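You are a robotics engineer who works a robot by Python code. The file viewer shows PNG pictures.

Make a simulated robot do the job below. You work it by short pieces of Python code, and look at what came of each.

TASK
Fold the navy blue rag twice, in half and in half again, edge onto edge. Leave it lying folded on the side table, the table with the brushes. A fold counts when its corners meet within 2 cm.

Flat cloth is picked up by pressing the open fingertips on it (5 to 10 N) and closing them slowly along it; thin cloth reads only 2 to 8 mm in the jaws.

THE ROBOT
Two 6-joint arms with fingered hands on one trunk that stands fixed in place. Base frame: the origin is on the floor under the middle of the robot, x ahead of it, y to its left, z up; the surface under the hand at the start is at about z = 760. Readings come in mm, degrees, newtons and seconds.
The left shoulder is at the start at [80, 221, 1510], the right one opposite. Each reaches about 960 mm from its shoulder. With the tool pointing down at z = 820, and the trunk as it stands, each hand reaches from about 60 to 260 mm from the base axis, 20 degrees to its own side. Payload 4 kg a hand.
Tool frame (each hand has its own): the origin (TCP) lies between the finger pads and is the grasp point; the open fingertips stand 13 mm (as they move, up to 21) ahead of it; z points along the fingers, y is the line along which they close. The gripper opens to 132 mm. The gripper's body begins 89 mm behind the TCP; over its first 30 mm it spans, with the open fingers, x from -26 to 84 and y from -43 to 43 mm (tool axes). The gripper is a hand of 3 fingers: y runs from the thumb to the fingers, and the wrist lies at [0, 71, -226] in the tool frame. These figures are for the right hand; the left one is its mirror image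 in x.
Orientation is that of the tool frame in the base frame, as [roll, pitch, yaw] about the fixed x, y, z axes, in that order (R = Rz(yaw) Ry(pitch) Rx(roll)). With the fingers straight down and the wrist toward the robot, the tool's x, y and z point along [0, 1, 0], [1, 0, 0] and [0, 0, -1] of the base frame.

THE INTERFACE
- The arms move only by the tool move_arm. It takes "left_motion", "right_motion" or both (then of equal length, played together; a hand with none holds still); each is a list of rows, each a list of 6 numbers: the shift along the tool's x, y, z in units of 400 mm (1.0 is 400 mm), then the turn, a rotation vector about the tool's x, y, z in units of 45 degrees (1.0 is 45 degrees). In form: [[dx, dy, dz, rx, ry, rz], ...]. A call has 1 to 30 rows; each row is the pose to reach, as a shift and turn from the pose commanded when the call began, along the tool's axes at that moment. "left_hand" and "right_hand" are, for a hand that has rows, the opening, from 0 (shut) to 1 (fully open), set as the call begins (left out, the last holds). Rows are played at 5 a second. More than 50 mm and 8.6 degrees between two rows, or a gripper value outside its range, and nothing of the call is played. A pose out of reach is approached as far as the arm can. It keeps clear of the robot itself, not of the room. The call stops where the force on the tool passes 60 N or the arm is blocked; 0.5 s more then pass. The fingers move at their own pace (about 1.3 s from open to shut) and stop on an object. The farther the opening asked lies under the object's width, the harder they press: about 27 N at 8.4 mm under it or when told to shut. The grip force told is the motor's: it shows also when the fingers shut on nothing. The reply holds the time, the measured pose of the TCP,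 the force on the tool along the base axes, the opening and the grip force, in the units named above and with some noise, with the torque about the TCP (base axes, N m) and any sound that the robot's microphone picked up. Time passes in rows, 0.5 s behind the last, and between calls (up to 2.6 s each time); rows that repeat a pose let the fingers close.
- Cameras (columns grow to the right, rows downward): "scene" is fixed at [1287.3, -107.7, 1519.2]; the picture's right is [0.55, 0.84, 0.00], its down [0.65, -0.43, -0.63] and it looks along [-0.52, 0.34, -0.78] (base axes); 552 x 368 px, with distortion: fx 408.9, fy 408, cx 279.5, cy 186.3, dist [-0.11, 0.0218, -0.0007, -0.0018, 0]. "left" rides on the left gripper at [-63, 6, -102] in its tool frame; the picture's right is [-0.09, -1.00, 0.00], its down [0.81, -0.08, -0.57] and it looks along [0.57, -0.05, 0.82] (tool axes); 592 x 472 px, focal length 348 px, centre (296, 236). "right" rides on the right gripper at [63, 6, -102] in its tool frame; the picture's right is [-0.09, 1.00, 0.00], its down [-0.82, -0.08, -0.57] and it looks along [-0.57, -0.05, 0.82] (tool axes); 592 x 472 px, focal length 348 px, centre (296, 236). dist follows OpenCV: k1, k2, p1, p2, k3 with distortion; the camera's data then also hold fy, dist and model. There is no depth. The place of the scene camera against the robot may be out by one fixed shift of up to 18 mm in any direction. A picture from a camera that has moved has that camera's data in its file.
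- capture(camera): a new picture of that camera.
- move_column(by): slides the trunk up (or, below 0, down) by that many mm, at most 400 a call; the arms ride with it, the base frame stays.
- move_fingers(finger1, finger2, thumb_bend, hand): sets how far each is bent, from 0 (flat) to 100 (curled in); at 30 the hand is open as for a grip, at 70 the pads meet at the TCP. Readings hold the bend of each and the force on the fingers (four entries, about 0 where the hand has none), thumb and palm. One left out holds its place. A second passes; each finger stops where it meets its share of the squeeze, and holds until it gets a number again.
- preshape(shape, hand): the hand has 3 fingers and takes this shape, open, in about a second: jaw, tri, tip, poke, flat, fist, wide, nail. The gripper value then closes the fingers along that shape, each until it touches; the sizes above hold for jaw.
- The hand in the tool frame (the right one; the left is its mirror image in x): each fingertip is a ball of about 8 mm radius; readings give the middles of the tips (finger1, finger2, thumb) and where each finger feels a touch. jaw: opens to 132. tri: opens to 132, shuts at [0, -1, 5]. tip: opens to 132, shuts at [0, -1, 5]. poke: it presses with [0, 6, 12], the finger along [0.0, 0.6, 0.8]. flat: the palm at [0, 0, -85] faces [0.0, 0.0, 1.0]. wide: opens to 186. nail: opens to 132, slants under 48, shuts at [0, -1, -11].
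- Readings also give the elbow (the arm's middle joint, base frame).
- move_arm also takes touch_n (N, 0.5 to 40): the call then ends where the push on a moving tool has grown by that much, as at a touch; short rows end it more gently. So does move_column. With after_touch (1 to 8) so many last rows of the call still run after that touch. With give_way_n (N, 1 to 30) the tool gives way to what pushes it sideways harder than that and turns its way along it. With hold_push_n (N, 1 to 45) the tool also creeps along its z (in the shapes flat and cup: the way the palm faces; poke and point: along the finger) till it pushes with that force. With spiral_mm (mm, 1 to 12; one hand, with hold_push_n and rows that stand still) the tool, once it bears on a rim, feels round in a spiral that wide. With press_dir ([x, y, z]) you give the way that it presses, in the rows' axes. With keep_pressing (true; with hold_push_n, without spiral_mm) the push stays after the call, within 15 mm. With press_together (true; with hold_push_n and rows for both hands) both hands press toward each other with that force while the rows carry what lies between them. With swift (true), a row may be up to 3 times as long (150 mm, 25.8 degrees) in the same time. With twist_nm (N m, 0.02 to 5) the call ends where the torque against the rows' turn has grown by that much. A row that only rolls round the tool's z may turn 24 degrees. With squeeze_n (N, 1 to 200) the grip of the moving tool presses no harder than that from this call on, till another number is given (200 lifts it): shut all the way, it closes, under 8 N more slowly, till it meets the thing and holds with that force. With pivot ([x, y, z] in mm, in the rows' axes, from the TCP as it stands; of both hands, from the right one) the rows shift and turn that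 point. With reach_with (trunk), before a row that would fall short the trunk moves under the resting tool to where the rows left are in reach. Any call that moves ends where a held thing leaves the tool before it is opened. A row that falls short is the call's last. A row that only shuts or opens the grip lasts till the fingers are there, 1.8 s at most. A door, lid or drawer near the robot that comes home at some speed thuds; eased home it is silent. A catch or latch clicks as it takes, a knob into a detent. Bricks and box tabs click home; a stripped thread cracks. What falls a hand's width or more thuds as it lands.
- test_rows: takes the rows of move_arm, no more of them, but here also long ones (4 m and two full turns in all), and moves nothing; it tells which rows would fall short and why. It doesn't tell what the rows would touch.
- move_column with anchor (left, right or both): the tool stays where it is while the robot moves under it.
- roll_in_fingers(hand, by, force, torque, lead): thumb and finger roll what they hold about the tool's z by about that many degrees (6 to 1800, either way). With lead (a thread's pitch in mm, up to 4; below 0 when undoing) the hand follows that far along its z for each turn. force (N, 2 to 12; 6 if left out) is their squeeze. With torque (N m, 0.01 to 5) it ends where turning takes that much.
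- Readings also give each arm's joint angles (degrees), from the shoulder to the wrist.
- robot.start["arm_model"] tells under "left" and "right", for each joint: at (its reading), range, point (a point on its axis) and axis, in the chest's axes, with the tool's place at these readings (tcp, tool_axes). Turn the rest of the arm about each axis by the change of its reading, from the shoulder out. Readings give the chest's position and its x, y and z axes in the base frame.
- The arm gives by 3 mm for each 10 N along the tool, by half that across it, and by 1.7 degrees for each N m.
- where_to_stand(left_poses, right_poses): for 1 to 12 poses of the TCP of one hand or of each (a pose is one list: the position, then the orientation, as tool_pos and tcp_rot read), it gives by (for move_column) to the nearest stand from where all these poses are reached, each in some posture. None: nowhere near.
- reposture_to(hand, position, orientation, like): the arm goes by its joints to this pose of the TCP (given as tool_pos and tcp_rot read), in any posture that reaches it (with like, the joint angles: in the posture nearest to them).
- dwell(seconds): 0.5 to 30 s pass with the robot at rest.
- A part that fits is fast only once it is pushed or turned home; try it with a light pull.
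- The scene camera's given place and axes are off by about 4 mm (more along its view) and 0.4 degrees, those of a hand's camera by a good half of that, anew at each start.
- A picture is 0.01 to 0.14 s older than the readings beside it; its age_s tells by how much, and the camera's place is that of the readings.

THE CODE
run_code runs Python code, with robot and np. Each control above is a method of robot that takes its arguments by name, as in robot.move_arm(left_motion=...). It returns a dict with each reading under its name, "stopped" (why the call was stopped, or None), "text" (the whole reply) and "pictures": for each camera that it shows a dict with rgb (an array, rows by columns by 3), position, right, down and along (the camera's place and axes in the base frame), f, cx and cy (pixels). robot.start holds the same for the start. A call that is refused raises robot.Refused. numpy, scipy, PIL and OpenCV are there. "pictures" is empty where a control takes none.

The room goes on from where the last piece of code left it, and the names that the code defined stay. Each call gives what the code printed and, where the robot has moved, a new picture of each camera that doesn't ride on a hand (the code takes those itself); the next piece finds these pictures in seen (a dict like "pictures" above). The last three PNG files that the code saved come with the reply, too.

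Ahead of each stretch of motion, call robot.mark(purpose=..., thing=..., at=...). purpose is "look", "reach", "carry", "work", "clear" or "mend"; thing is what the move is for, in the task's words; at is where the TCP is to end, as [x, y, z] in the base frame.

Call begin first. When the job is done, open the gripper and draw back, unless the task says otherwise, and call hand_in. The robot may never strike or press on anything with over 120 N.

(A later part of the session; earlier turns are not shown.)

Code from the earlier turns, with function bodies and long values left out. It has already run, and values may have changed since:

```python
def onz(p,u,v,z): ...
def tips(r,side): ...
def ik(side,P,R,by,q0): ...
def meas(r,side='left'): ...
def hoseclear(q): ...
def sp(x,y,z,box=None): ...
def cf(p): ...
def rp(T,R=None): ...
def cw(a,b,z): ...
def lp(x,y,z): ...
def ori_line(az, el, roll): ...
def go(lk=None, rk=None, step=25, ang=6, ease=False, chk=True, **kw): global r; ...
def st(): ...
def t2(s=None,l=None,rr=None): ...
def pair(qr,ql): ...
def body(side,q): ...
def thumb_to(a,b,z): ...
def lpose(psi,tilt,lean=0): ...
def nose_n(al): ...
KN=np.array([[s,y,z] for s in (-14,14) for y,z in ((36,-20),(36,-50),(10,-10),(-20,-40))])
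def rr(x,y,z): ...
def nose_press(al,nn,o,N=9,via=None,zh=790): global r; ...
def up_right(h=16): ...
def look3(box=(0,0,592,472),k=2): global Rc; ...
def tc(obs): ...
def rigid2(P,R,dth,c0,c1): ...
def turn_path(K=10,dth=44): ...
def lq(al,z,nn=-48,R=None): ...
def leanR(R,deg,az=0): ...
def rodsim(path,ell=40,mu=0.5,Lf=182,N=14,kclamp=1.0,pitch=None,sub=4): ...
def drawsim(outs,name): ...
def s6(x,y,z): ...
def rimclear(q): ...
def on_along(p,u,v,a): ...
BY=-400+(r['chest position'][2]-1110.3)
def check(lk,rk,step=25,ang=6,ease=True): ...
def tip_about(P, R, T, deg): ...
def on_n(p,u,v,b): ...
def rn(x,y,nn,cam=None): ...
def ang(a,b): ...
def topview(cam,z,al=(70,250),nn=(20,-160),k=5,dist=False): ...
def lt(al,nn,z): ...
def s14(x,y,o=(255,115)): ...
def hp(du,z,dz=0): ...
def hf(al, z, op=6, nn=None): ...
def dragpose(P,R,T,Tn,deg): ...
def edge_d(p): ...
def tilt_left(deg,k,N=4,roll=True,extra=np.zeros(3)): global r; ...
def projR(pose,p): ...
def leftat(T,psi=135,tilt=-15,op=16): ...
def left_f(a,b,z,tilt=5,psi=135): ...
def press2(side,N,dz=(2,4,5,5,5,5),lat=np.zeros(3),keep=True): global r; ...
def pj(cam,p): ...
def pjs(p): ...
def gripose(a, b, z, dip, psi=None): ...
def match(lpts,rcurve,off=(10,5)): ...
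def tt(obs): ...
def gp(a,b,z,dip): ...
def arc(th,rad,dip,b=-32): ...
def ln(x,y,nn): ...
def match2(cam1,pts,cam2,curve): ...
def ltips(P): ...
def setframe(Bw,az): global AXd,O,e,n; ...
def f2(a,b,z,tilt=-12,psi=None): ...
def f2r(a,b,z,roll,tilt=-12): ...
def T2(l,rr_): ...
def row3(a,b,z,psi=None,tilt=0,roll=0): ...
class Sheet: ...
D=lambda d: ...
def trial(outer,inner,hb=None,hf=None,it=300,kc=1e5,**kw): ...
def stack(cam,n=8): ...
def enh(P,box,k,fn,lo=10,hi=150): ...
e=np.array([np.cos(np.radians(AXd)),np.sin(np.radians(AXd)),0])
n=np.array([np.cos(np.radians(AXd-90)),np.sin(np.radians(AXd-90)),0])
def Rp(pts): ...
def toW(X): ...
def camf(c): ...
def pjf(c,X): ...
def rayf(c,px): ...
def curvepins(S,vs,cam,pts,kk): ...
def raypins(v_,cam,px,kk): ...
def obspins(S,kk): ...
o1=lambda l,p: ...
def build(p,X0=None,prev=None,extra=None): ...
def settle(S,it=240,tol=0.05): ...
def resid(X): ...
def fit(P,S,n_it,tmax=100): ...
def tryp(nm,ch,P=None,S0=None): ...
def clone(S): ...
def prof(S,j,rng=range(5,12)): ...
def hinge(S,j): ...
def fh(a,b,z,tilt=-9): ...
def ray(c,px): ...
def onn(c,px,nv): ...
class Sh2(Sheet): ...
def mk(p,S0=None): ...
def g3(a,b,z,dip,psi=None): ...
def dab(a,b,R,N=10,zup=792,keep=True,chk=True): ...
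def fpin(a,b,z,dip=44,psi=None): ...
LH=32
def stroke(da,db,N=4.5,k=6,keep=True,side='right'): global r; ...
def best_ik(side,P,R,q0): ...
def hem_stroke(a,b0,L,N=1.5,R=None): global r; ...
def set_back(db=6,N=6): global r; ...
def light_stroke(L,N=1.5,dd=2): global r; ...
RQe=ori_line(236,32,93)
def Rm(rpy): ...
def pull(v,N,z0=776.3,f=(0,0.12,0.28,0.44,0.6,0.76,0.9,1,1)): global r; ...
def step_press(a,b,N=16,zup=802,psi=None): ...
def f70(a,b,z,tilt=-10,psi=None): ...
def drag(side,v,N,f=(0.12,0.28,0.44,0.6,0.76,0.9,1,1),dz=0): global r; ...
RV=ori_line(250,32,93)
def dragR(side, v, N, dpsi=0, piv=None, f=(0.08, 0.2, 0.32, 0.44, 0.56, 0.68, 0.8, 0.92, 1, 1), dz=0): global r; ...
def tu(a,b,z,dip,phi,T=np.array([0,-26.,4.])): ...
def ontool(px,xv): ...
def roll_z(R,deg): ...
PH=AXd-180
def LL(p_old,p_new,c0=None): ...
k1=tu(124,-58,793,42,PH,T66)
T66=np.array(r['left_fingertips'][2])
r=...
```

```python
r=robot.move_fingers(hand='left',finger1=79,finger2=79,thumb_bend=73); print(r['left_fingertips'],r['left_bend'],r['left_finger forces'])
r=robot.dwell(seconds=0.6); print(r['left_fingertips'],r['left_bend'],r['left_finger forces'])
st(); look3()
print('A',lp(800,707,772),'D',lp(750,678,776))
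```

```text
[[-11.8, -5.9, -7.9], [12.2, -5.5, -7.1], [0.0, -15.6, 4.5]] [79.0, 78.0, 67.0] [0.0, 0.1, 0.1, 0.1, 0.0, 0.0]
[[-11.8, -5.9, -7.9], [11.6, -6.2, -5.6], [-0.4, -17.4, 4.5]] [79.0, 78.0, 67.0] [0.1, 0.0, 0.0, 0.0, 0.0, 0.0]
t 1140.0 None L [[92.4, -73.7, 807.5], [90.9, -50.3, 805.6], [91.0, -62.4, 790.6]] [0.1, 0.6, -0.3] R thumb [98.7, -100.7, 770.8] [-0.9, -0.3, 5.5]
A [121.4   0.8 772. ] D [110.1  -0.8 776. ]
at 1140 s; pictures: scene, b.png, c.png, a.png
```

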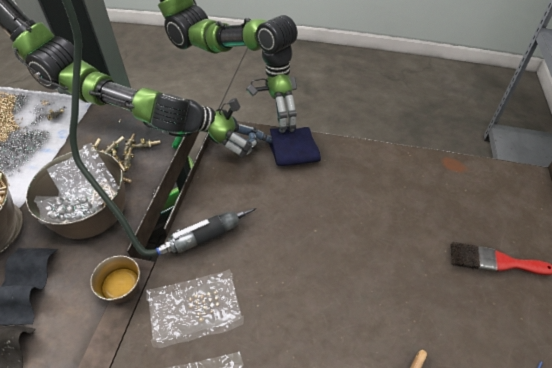

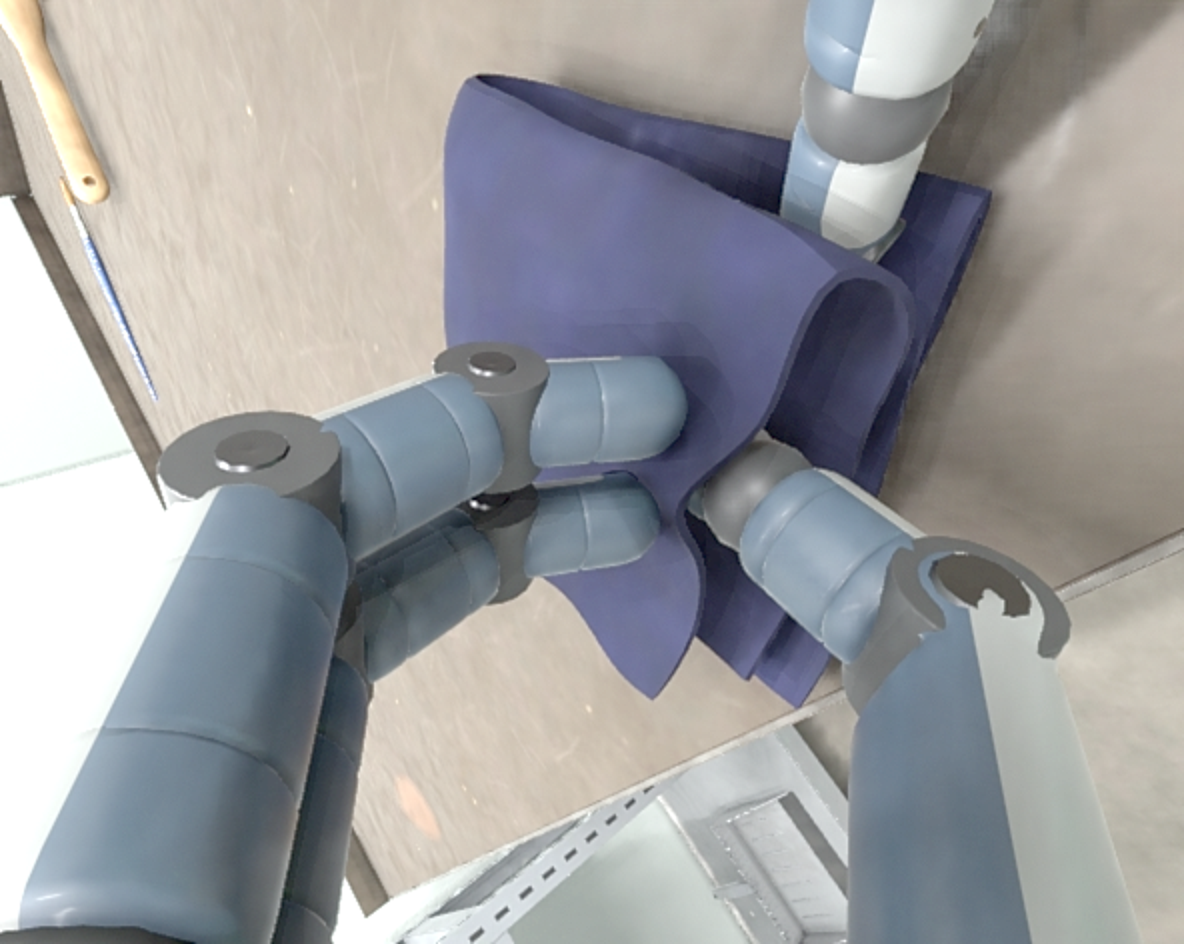

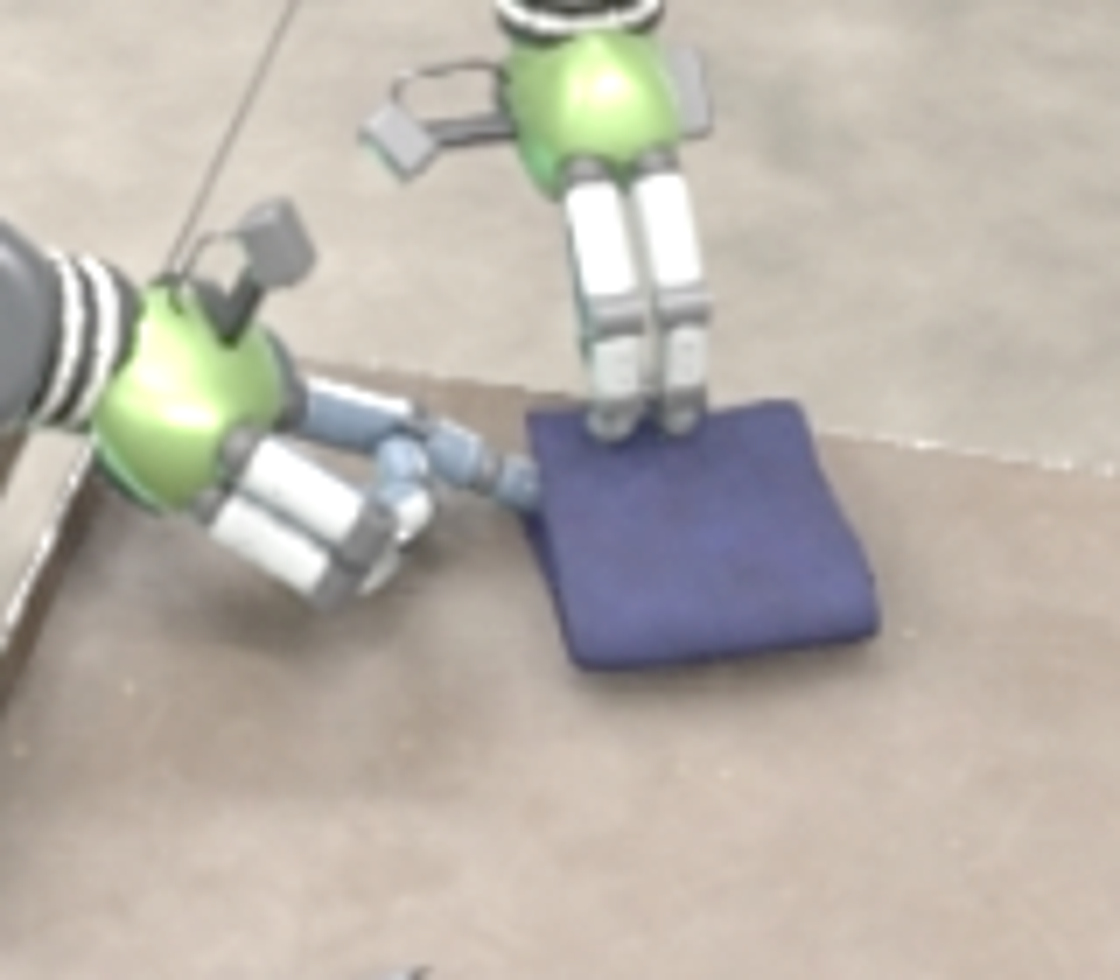

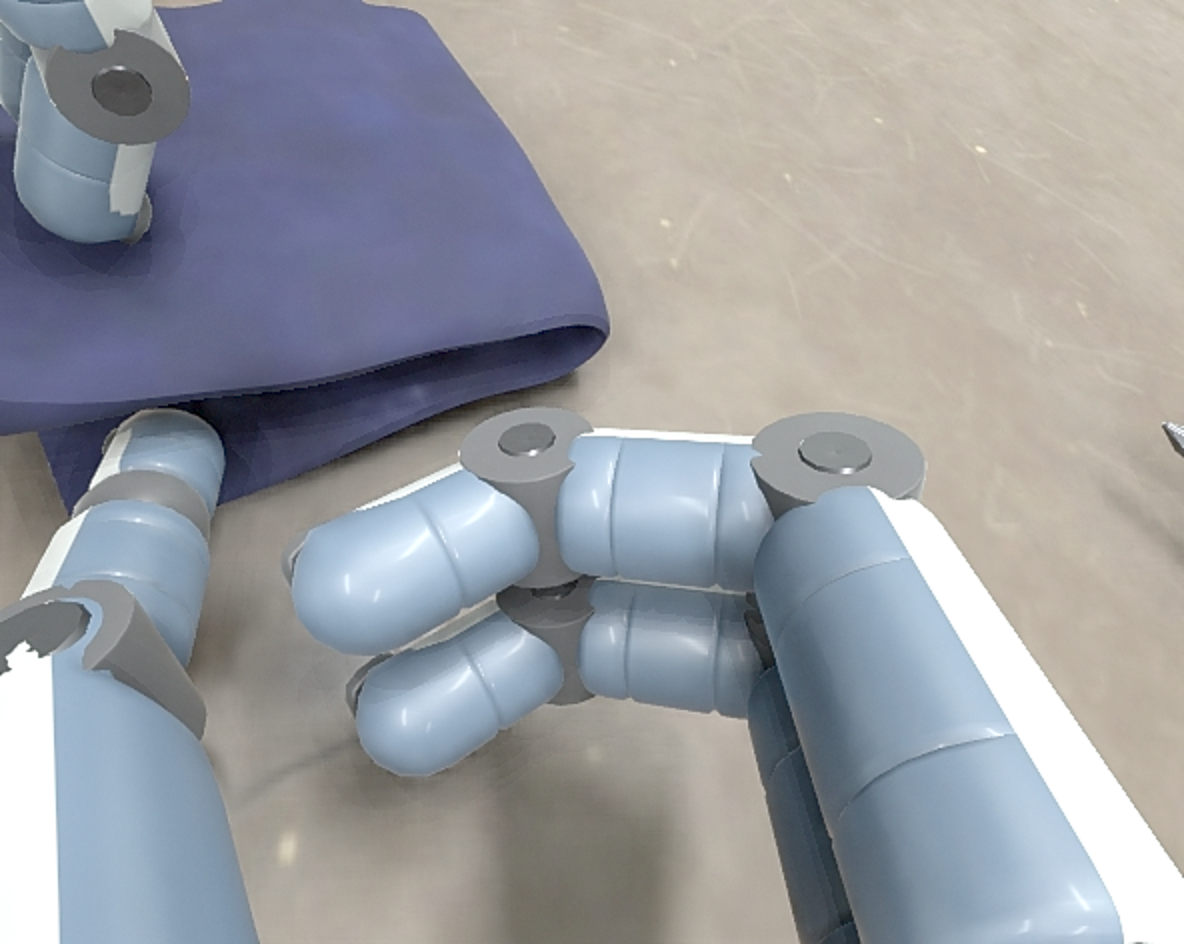

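```python
print('C',t2(s=(803,403),l=(654,697)),'J',T2((470,78),(608,328)))
P,R=meas(r,'left'); Pt=P+e*12-n*3+np.array([0,0,3.])
robot.mark(purpose='work',thing='navy blue rag',at=Pt.round().tolist())
go([(Pt,R)],None,step=3,chk=False); print(r['left_fingertips'],r['left_bend'],r['left_finger forces'])
look3()
```

```text
C ([98.5, 2.4, 794.8], 0.2) J ([8.4, -106.7, 781.2], [1.1, 1.1])
t 1141.4 None L [[103.6, -77.8, 809.1], [102.2, -54.4, 807.2], [101.2, -65.9, 793.3]] [-1.0, -0.6, -0.4] R thumb [98.7, -100.7, 770.8] [-0.5, -0.9, 5.1]
[[-11.8, -5.9, -7.9], [11.6, -6.2, -5.6], [0.2, -15.9, 4.5]] [79.0, 78.0, 67.0] [0.0, 0.0, 0.0, 0.0, 0.0, 0.0]
at 1141 s; pictures: scene, b.png, c.png, a.png
```

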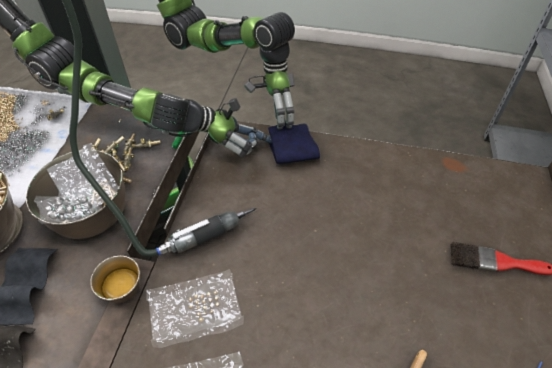

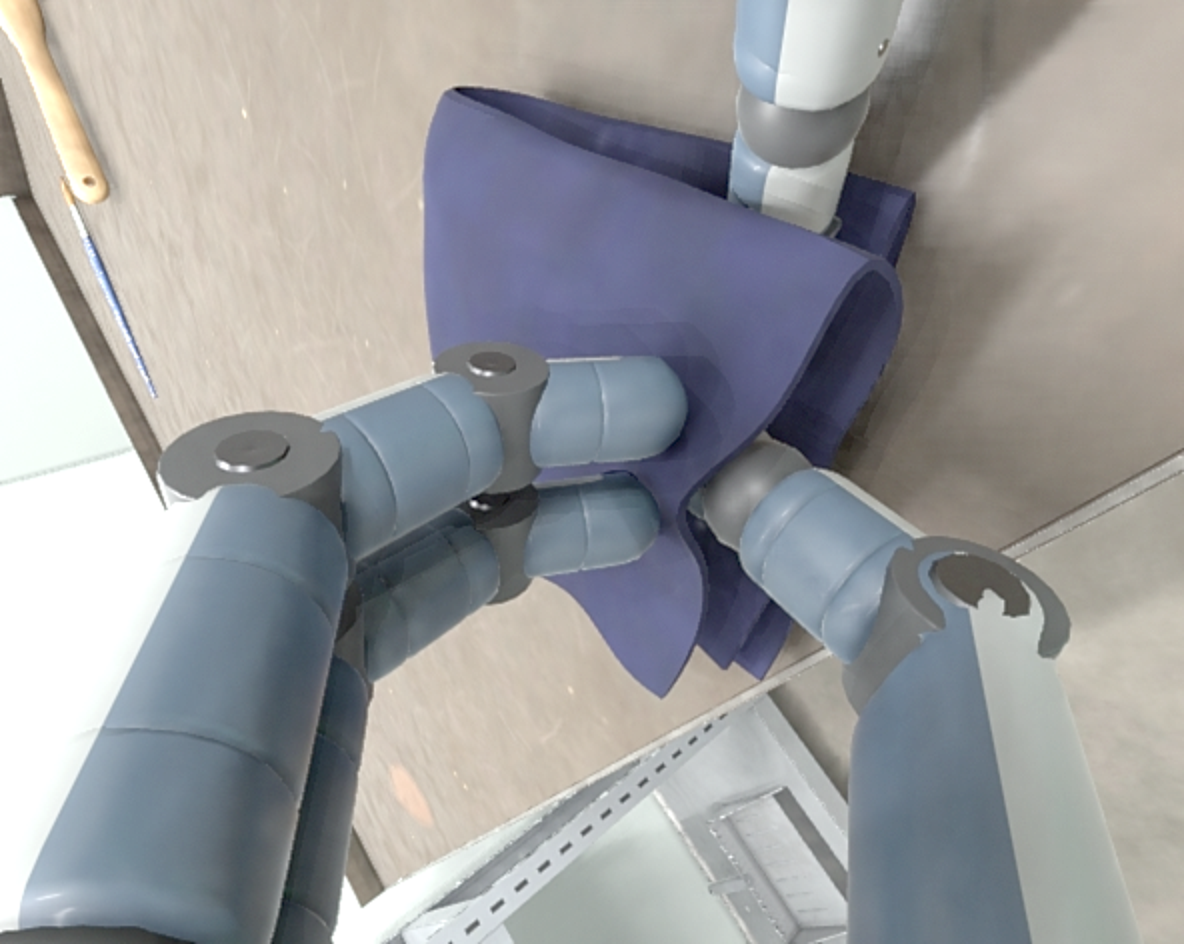

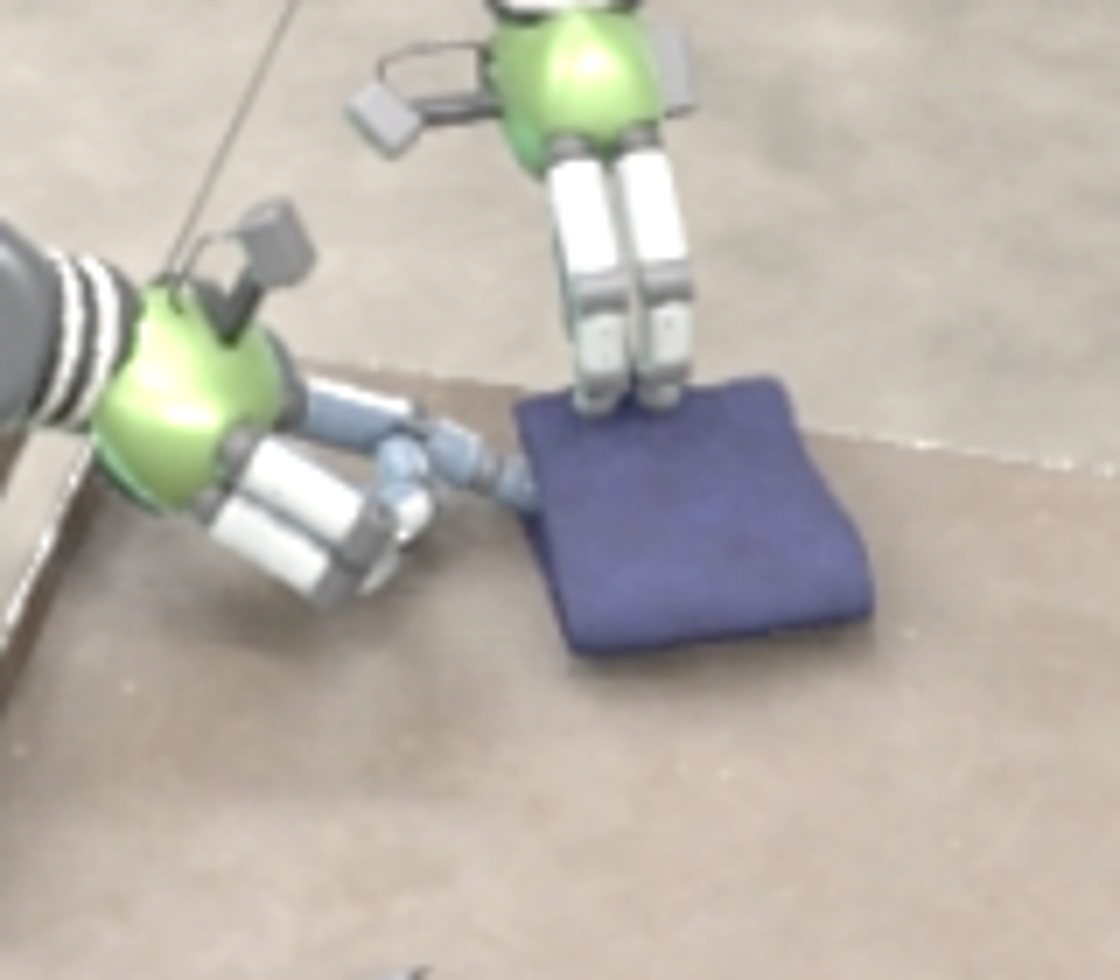

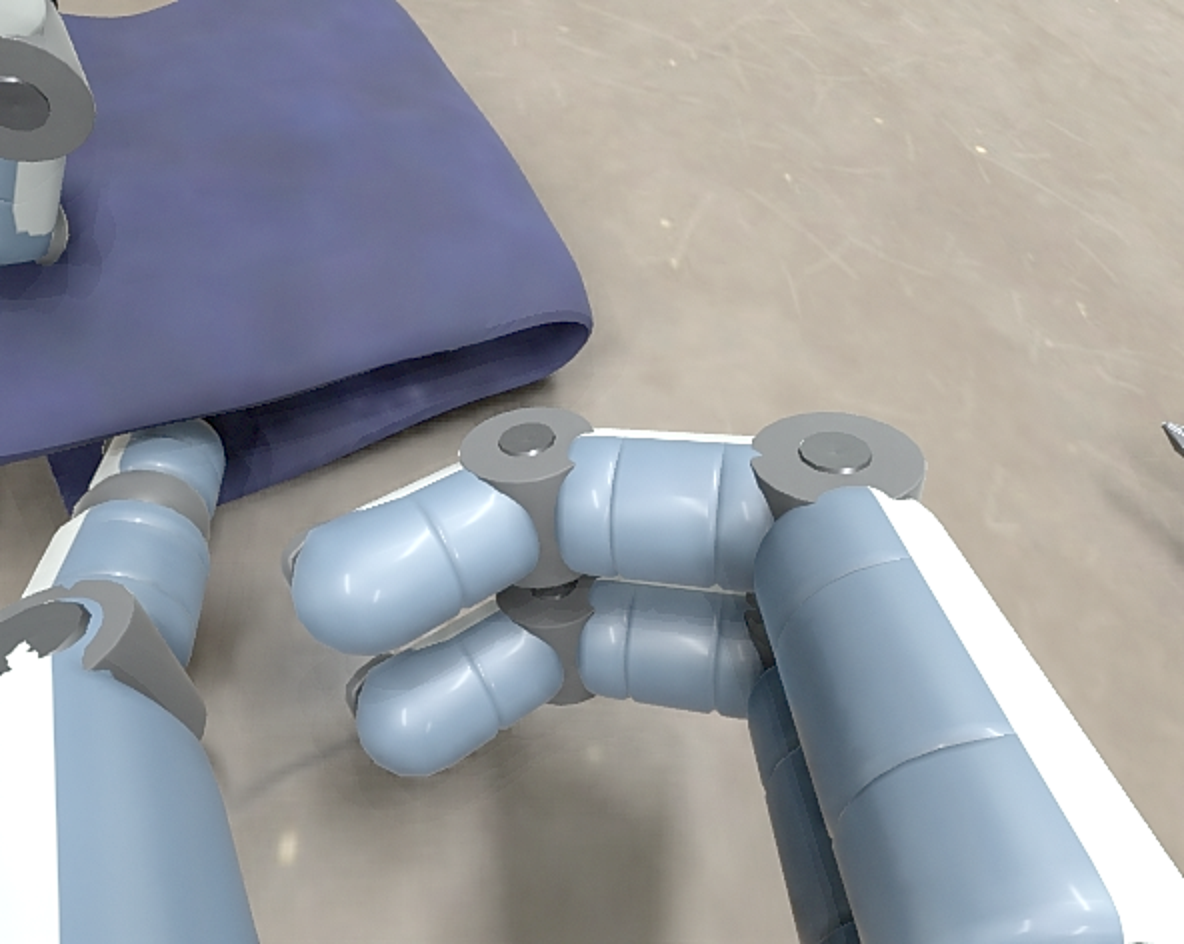

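```python
print('C',t2(s=(782,377),l=(664,696)),'J',T2((450,92),(591,326)),'NR',t2(s=(514,406),l=(878,260)))
print('A',lp(763,678,772),'D',lp(726,668,776),'NL',lp(914,193,766))
print('nose free',cf(sp(873,612,775)),'was',cf(sp(877,630,775)))
LS2=stack('left'); enh(LS2,(260,230,440,370),7,'a.png')
```

```text
C ([112.3, -2.1, 795.8], 0.4) J ([13.4, -106.4, 783.9], [1.3, 1.3]) NR ([124.6, -101.9, 790.9], 0.6)
A [122.4  -0.6 772. ] D [114.7   0.3 776. ] NL [ 115.8 -106.8  766. ]
nose free [  8.4   3.3 775. ] was [ -0.3   2.1 775. ]
at 1141 s; pictures: a.png
```

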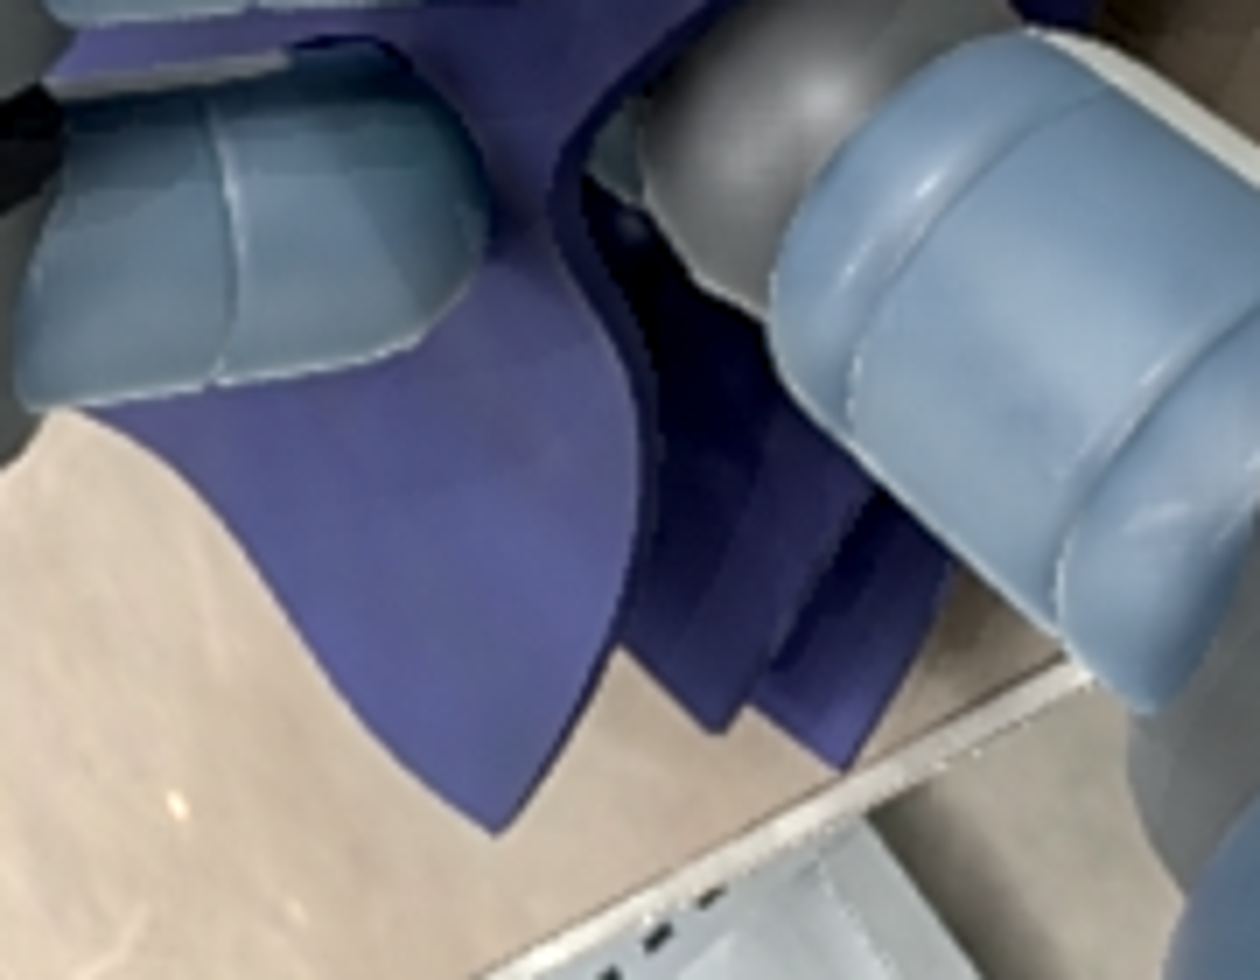

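```python
P,R=meas(r,'left'); Pd=P+e*6+np.array([0,0,-19.])
ql,e1=ik('left',Pd,R,BY,np.array(r['left_joint angles'])); print(e1)
AT=np.array([cw(-113,-183,783)+s*(cw(-150,-260,783)-cw(-113,-183,783)) for s in np.linspace(0,1,6)])
def atclear(q):
    c,rad=body('right',q); return round((np.linalg.norm(c[:,None]-AT[None],axis=2).min(1)-rad).min())
print('air tool',cf(onz(seen['scene'],255,209,783)),cf(onz(seen['scene'],235,217,783)),cf(onz(seen['scene'],200,234,783)))
for nm,RR in (('RV',RV),('RQe',RQe)):
  for T_ in [cw(98,-128,782),cw(60,-125,800),cw(17,-100,776),cw(15,-70,776),cw(14,-40,776),cw(13,-10,776),cw(13,-10,805)]:
    qr,e2=ik('right',*rp(T_,RR),BY,np.array(r['right_joint angles'])); Pq,Rq=rp(T_,RR)
    print(nm,cf(T_),round(e2,1),pair(qr,ql)[:2],pair(qr,ql)[3],'rim',rimclear(qr),'hose',hoseclear(qr),'air',atclear(qr),'kn',cf((Pq+KN@Rq.T)[np.argmin((Pq+KN@Rq.T)[:,2])]))
```

```text
2.7845218146299824e-13
air tool [-109.4 -201.5  783. ] [-120.4 -248.2  783. ] [-146.7 -328.   783. ]
RV [  98. -128.  782.] 0.0 (41, 'thumb') fing rim 41 hose (102, 12) air 125 kn [  33.3 -182.5  803.4]
RV [  60. -125.  800.] 0.0 (31, 'thumb') fing rim 67 hose (71, 11) air 97 kn [  -4.7 -179.5  821.4]
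RV [  17. -100.  776.] 0.0 (45, 'thumb') fing rim 69 hose (53, 10) air 49 kn [ -47.7 -154.5  797.4]
RV [ 15. -70. 776.] 13.6 (31, 'thumb') fing rim 82 hose (55, 9) air 63 kn [ -49.7 -124.5  797.4]
RV [ 14. -40. 776.] 33.7 (14, 'thumb2') fing rim 94 hose (67, 9) air 83 kn [-50.7 -94.5 797.4]
RV [ 13. -10. 776.] 54.6 (-3, 'thumb2') fing rim 106 hose (78, 9) air 101 kn [-51.7 -64.5 797.4]
RV [ 13. -10. 805.] 43.2 (12, 'thumb2') fing rim 129 hose (71, 9) air 114 kn [-51.7 -64.5 826.4]
RQe [  98. -128.  782.] 0.0 (41, 'thumb') fing rim 36 hose (141, 12) air 144 kn [  48.4 -196.5  803.4]
RQe [  60. -125.  800.] 0.0 (31, 'thumb') fing rim 61 hose (112, 12) air 115 kn [  10.4 -193.5  821.4]
RQe [  17. -100.  776.] 0.0 (45, 'thumb') fing rim 63 hose (99, 10) air 64 kn [ -32.6 -168.5  797.4]
RQe [ 15. -70. 776.] 0.0 (25, 'thumb2') fing rim 78 hose (103, 10) air 67 kn [ -34.6 -138.5  797.4]
RQe [ 14. -40. 776.] 8.3 (8, 'thumb2') fing rim 88 hose (98, 9) air 81 kn [ -35.6 -108.5  797.4]
RQe [ 13. -10. 776.] 30.5 (-6, 'thumb2') fing rim 99 hose (107, 9) air 100 kn [-36.6 -78.5 797.4]
RQe [ 13. -10. 805.] 18.6 (9, 'thumb2') fing rim 124 hose (101, 9) air 112 kn [-36.6 -78.5 826.4]
at 1141 s; pictures: none, as the robot has not moved
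```

```python
print('LH',LH); LH=12
for az in (200,210,220,230):
  for el in (24,32,40):
    for ro in (93,110):
      RR=ori_line(az,el,ro); out=[]
      for T_ in [cw(17,-100,776),cw(14,-45,776),cw(13,-12,776),cw(13,-12,805)]:
        Pq,Rq=rp(T_,RR); qr,e2=ik('right',Pq,Rq,BY,np.array(r['right_joint angles']))
        out.append((round(e2,1),pair(qr,ql)[0],rimclear(qr),round((Pq+KN@Rq.T)[:,2].min())))
      print(az,el,ro,out,qr.round().tolist())
```

```text
LH 32
200 24 93 [(np.float64(0.0), 16, 43, 790), (np.float64(8.5), -29, 57, 790), (np.float64(32.5), -38, 70, 790), (np.float64(20.6), -30, 94, 819)] [-47.0, 58.0, 0.0, 12.0, -71.0, -16.0, 168.0]
200 24 110 [(np.float64(0.0), 15, 41, 798), (np.float64(8.2), -29, 56, 798), (np.float64(32.5), -38, 71, 798), (np.float64(20.6), -31, 95, 827)] [-47.0, 58.0, 0.0, 12.0, -63.0, -17.0, 144.0]
200 32 93 [(np.float64(0.0), 13, 71, 797), (np.float64(7.0), -27, 92, 797), (np.float64(31.8), -27, 103, 797), (np.float64(21.0), -9, 128, 826)] [-46.0, 61.0, 0.0, 12.0, -41.0, -20.0, 140.0]
200 32 110 [(np.float64(0.0), 13, 69, 807), (np.float64(7.0), -27, 92, 807), (np.float64(31.9), -27, 103, 807), (np.float64(21.1), -9, 129, 836)] [-46.0, 61.0, 0.0, 12.0, -36.0, -22.0, 119.0]
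200 40 93 [(np.float64(0.0), 15, 98, 805), (np.float64(11.8), -8, 125, 805), (np.float64(36.8), -9, 134, 805), (np.float64(27.2), 2, 159, 834)] [-45.0, 63.0, 0.0, 12.0, -22.0, -27.0, 123.0]
200 40 110 [(np.float64(0.0), 15, 97, 815), (np.float64(11.9), -8, 124, 815), (np.float64(37.2), -9, 133, 815), (np.float64(27.4), 2, 158, 844)] [-45.0, 64.0, 0.0, 12.0, -20.0, -29.0, 104.0]
210 24 93 [(np.float64(0.0), 36, 37, 790), (np.float64(0.0), -5, 50, 790), (np.float64(21.3), -19, 64, 790), (np.float64(8.7), -17, 88, 819)] [-44.0, 58.0, 0.0, 12.0, -47.0, -6.0, 139.0]
210 24 110 [(np.float64(0.0), 36, 36, 798), (np.float64(0.0), -5, 50, 798), (np.float64(21.3), -19, 64, 798), (np.float64(8.7), -17, 88, 827)] [-44.0, 58.0, 0.0, 12.0, -36.0, -8.0, 111.0]
210 32 93 [(np.float64(0.0), 33, 65, 797), (np.float64(0.0), -5, 87, 797), (np.float64(21.5), -13, 98, 797), (np.float64(10.0), -7, 124, 826)] [-43.0, 61.0, 0.0, 12.0, -12.0, -15.0, 106.0]
210 32 110 [(np.float64(0.0), 33, 64, 807), (np.float64(0.0), -5, 87, 807), (np.float64(21.6), -13, 99, 807), (np.float64(10.1), -6, 124, 836)] [-43.0, 61.0, 0.0, 12.0, -11.0, -17.0, 88.0]
210 40 93 [(np.float64(0.0), 33, 93, 805), (np.float64(2.5), 2, 122, 805), (np.float64(27.9), -5, 131, 805), (np.float64(17.8), 6, 157, 834)] [-43.0, 63.0, 0.0, 12.0, -3.0, -25.0, 98.0]
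210 40 110 [(np.float64(0.0), 33, 92, 815), (np.float64(2.6), 2, 121, 815), (np.float64(28.2), -5, 130, 815), (np.float64(18.0), 6, 155, 844)] [-43.0, 63.0, 0.0, 12.0, -3.0, -27.0, 81.0]
220 24 93 [(np.float64(0.0), 45, 35, 790), (np.float64(0.0), 13, 48, 790), (np.float64(17.6), 4, 61, 790), (np.float64(4.4), 0, 85, 819)] [-40.0, 57.0, 0.0, 12.0, 62.0, -9.0, 25.0]
220 24 110 [(np.float64(0.0), 46, 33, 798), (np.float64(0.0), 13, 48, 798), (np.float64(17.6), 4, 62, 798), (np.float64(4.4), 0, 85, 827)] [-40.0, 58.0, 0.0, 12.0, 49.0, -10.0, 21.0]
220 32 93 [(np.float64(0.0), 43, 63, 797), (np.float64(0.0), 14, 85, 797), (np.float64(18.1), 1, 96, 797), (np.float64(6.2), 5, 122, 826)] [-40.0, 60.0, 0.0, 12.0, 28.0, -17.0, 60.0]
220 32 110 [(np.float64(0.0), 44, 61, 807), (np.float64(0.0), 14, 85, 807), (np.float64(18.2), 1, 96, 807), (np.float64(6.2), 5, 122, 836)] [-40.0, 60.0, 0.0, 12.0, 24.0, -19.0, 47.0]
220 40 93 [(np.float64(0.0), 42, 90, 805), (np.float64(0.0), 16, 119, 805), (np.float64(25.1), 5, 129, 805), (np.float64(14.6), 15, 154, 834)] [-40.0, 63.0, 0.0, 12.0, 19.0, -26.0, 70.0]
220 40 110 [(np.float64(0.0), 43, 89, 815), (np.float64(0.0), 16, 118, 815), (np.float64(25.4), 5, 128, 815), (np.float64(14.8), 15, 153, 844)] [-40.0, 63.0, 0.0, 12.0, 16.0, -28.0, 55.0]
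230 24 93 [(np.float64(0.0), 51, 34, 790), (np.float64(0.0), 20, 48, 790), (np.float64(22.4), 9, 62, 790), (np.float64(9.1), 20, 86, 819)] [-36.0, 58.0, 0.0, 12.0, 75.0, -21.0, 7.0]
230 24 110 [(np.float64(0.0), 51, 33, 798), (np.float64(0.0), 20, 48, 798), (np.float64(22.3), 8, 63, 798), (np.float64(9.0), 19, 86, 827)] [-36.0, 58.0, 0.0, 12.0, 68.0, -21.0, -3.0]
230 32 93 [(np.float64(0.0), 50, 62, 797), (np.float64(0.0), 20, 85, 797), (np.float64(22.6), 11, 96, 797), (np.float64(10.5), 22, 122, 826)] [-37.0, 61.0, 0.0, 12.0, 50.0, -25.0, 32.0]
230 32 110 [(np.float64(0.0), 51, 61, 807), (np.float64(0.0), 21, 85, 807), (np.float64(22.7), 10, 97, 807), (np.float64(10.6), 22, 122, 836)] [-37.0, 61.0, 0.0, 12.0, 45.0, -26.0, 20.0]
230 40 93 [(np.float64(0.0), 49, 90, 805), (np.float64(4.1), 20, 117, 805), (np.float64(29.3), 11, 127, 805), (np.float64(18.6), 27, 152, 834)] [-37.0, 63.0, 0.0, 12.0, 35.0, -32.0, 47.0]
230 40 110 [(np.float64(0.0), 50, 89, 815), (np.float64(4.1), 20, 116, 815), (np.float64(29.6), 10, 126, 815), (np.float64(18.8), 26, 152, 844)] [-37.0, 63.0, 0.0, 12.0, 31.0, -33.0, 34.0]
at 1141 s; pictures: none, as the robot has not moved
```

```python
P,R=meas(r,'left')
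robot.mark(purpose='work',thing='navy blue rag',at=(P+e*5+np.array([0,0,-19.])).round().tolist())
go([(P+e*4+np.array([0,0,-2.]),R),(P+e*5.5+np.array([0,0,-9.]),R)],None,step=4,chk=False)
press2('left',4,dz=(2,4,6,8,9,9,9)); print(r['left_fingertips'],r['left_bend'],r['left_finger forces'])
look3()
```

```text
t 1142.5 None L [[110.3, -76.8, 801.6], [108.8, -53.4, 799.7], [107.8, -64.9, 785.8]] [0.0, -1.2, -0.4] R thumb [98.7, -100.7, 770.8] [-0.6, -1.0, 5.5]
t 1144.1 None L [[109.9, -75.8, 787.1], [109.0, -52.0, 787.6], [108.3, -63.9, 773.1]] [-0.8, 0.1, 5.5] R thumb [98.7, -100.6, 770.8] [-0.7, -0.6, 5.2]
[[-12.0, -6.2, -6.1], [11.8, -5.1, -5.8], [0.0, -15.4, 4.4]] [79.0, 78.0, 67.0] [0.1, 0.0, 0.0, 0.1, 0.0, 0.1]
at 1144 s; pictures: scene, b.png, c.png, a.png
```

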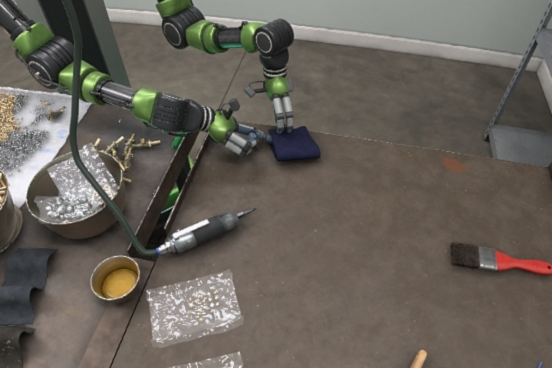

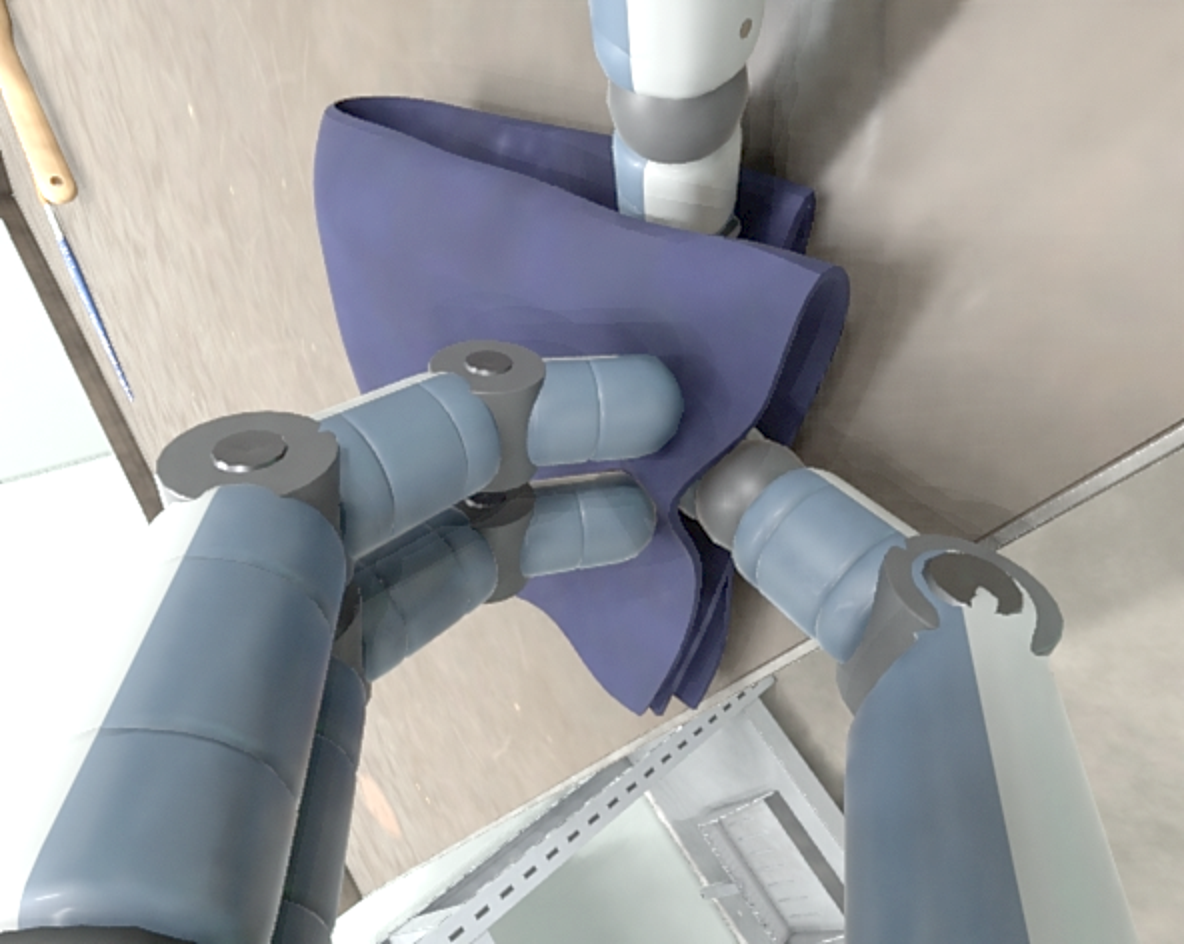

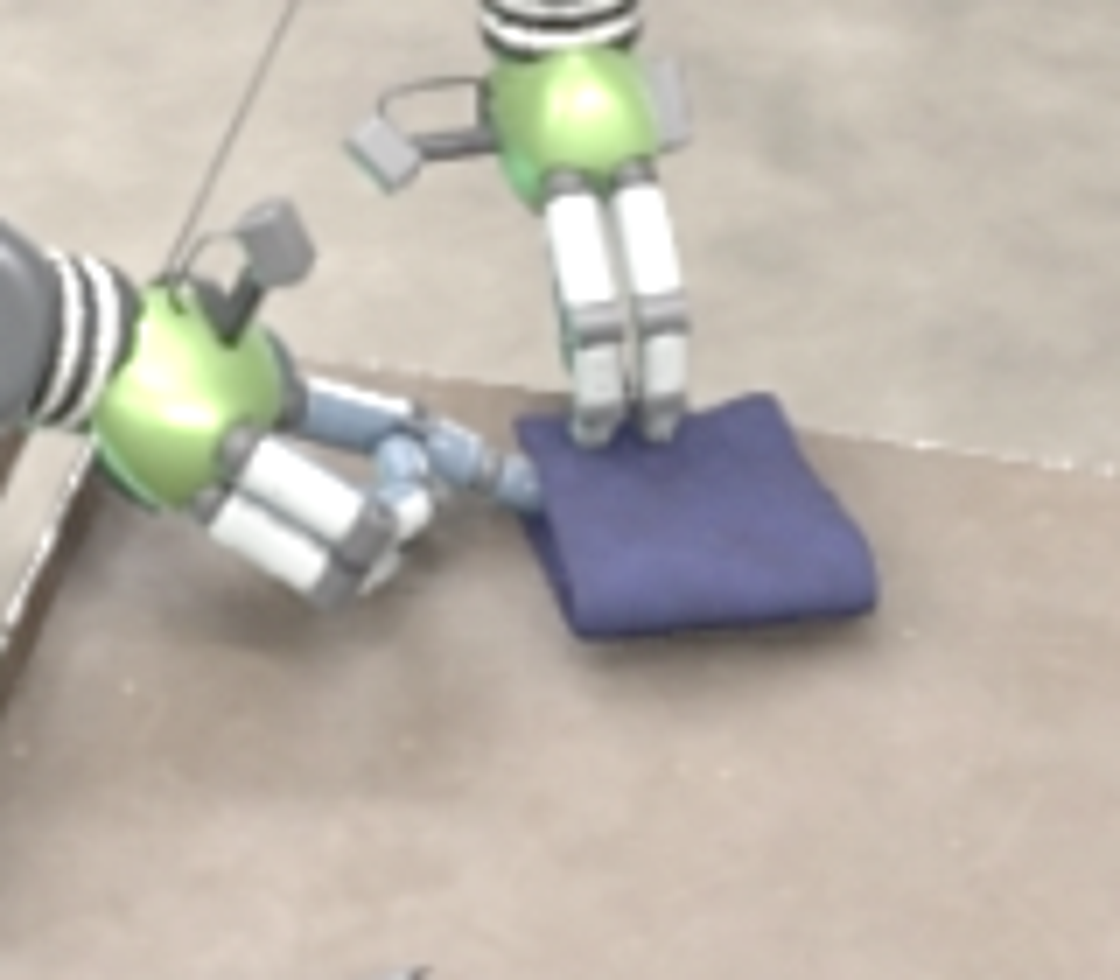

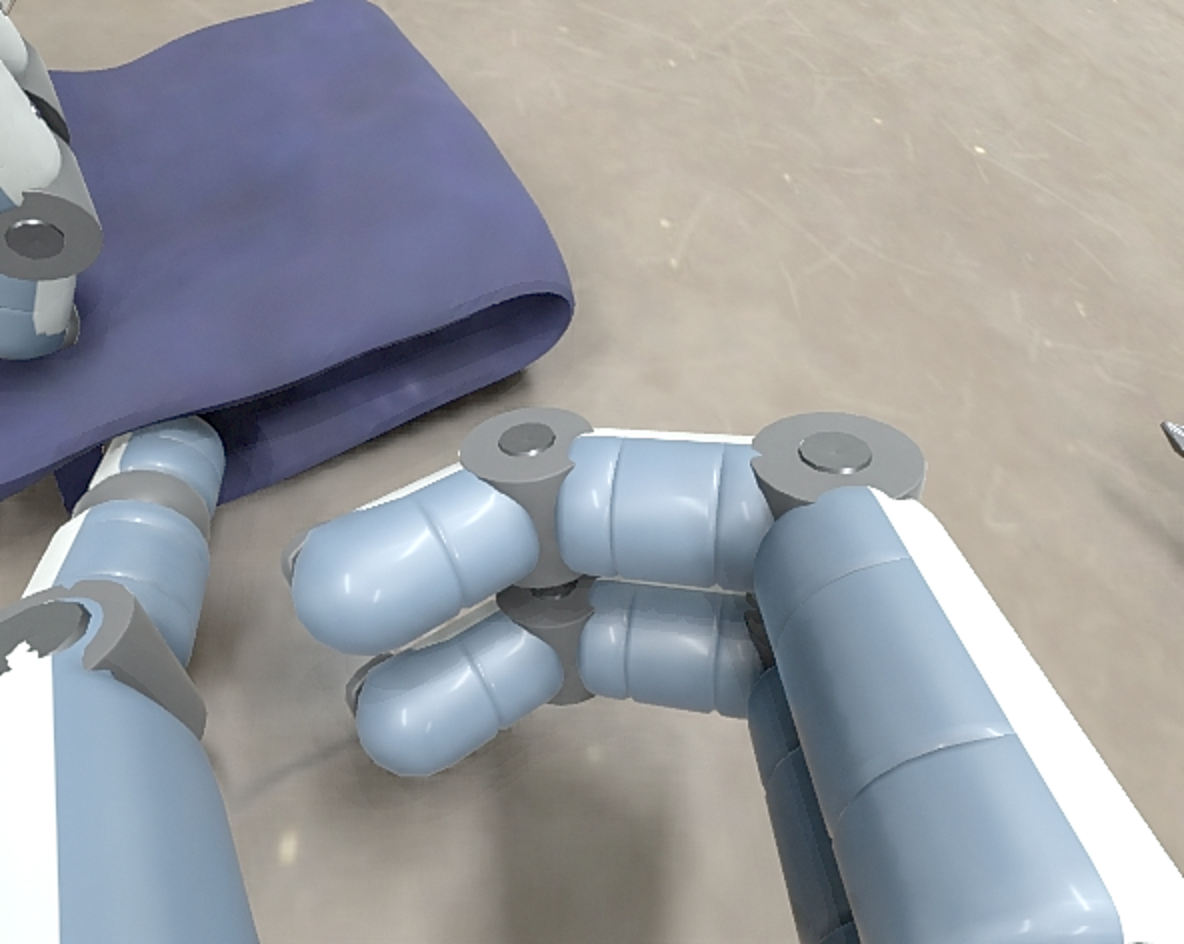

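```python
print('C',t2(s=(772,395),l=(643,714)),'J',T2((330,108),(572,302)),t2(s=(580,630),rr=(572+9,302+3)),'NR',t2(s=(515,420),l=(836,270)))
print('A',lp(696,708,772),'D',lp(660,714,776),'NL',lp(812,192,766))
print('nose free',t2(s=(876,598),rr=(378+9,5+3)))
for px in [(520,372),(440,405),(350,447)]: print('base hem',rr(px[0]+9,px[1]+3,763),rr(px[0]+9,px[1]+3,770))
print(T2((385,97),(530,365)),T2((440,101),(470,393)))
```

```text
C ([118.3, -3.3, 782.0], 0.1) J ([19.1, -103.9, 791.2], [1.6, 1.6]) ([15.5, -101.5, 784.3], 0.5) NR ([129.6, -101.2, 778.9], 1.2)
A [124.6  -3.5 772. ] D [118.7   1.6 776. ] NL [ 116.1 -107.5  766. ]
nose free ([13.1, 6.9, 780.6], 3.1)
base hem [  24.4 -100.8  763. ] [  27.8 -105.   770. ]
base hem [  45.5 -102.7  763. ] [  47.7 -106.8  770. ]
base hem [  66.8 -105.6  763. ] [  67.9 -109.6  770. ]
([30.2, -108.9, 783.8], [3.1, 3.1]) ([43.3, -109.6, 780.0], [2.3, 2.3])
at 1144 s; pictures: none, as the robot has not moved
```

```python
RN=ori_line(232,32,93)
T0=tips(r,'right')[2]
ks=[rp(T0+np.array([0,0,6.])-n*1,RV),rp(T0+np.array([0,0,11.])-n*9,RV),rp(T0+np.array([0,0,22.])-n*26,RV),rp(cw(62,-128,815),RQe),rp(cw(23,-99,819),RN)]
robot.mark(purpose='work',thing='navy blue rag',at=rp(cw(19,-97,776),RN)[0].round().tolist())
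go(None,ks,step=14)
look3()
```

```text
rows 9 err 0.0 gap 11.0 hose 100.0 low 869.0
t 1146.5 None L [[108.9, -76.3, 788.1], [108.0, -52.5, 788.6], [107.3, -64.4, 774.1]] [-0.6, -1.0, 4.0] R thumb [26.2, -98.5, 816.1] [-0.2, 0.4, -0.1]
at 1146 s; pictures: scene, b.png, c.png, a.png
```

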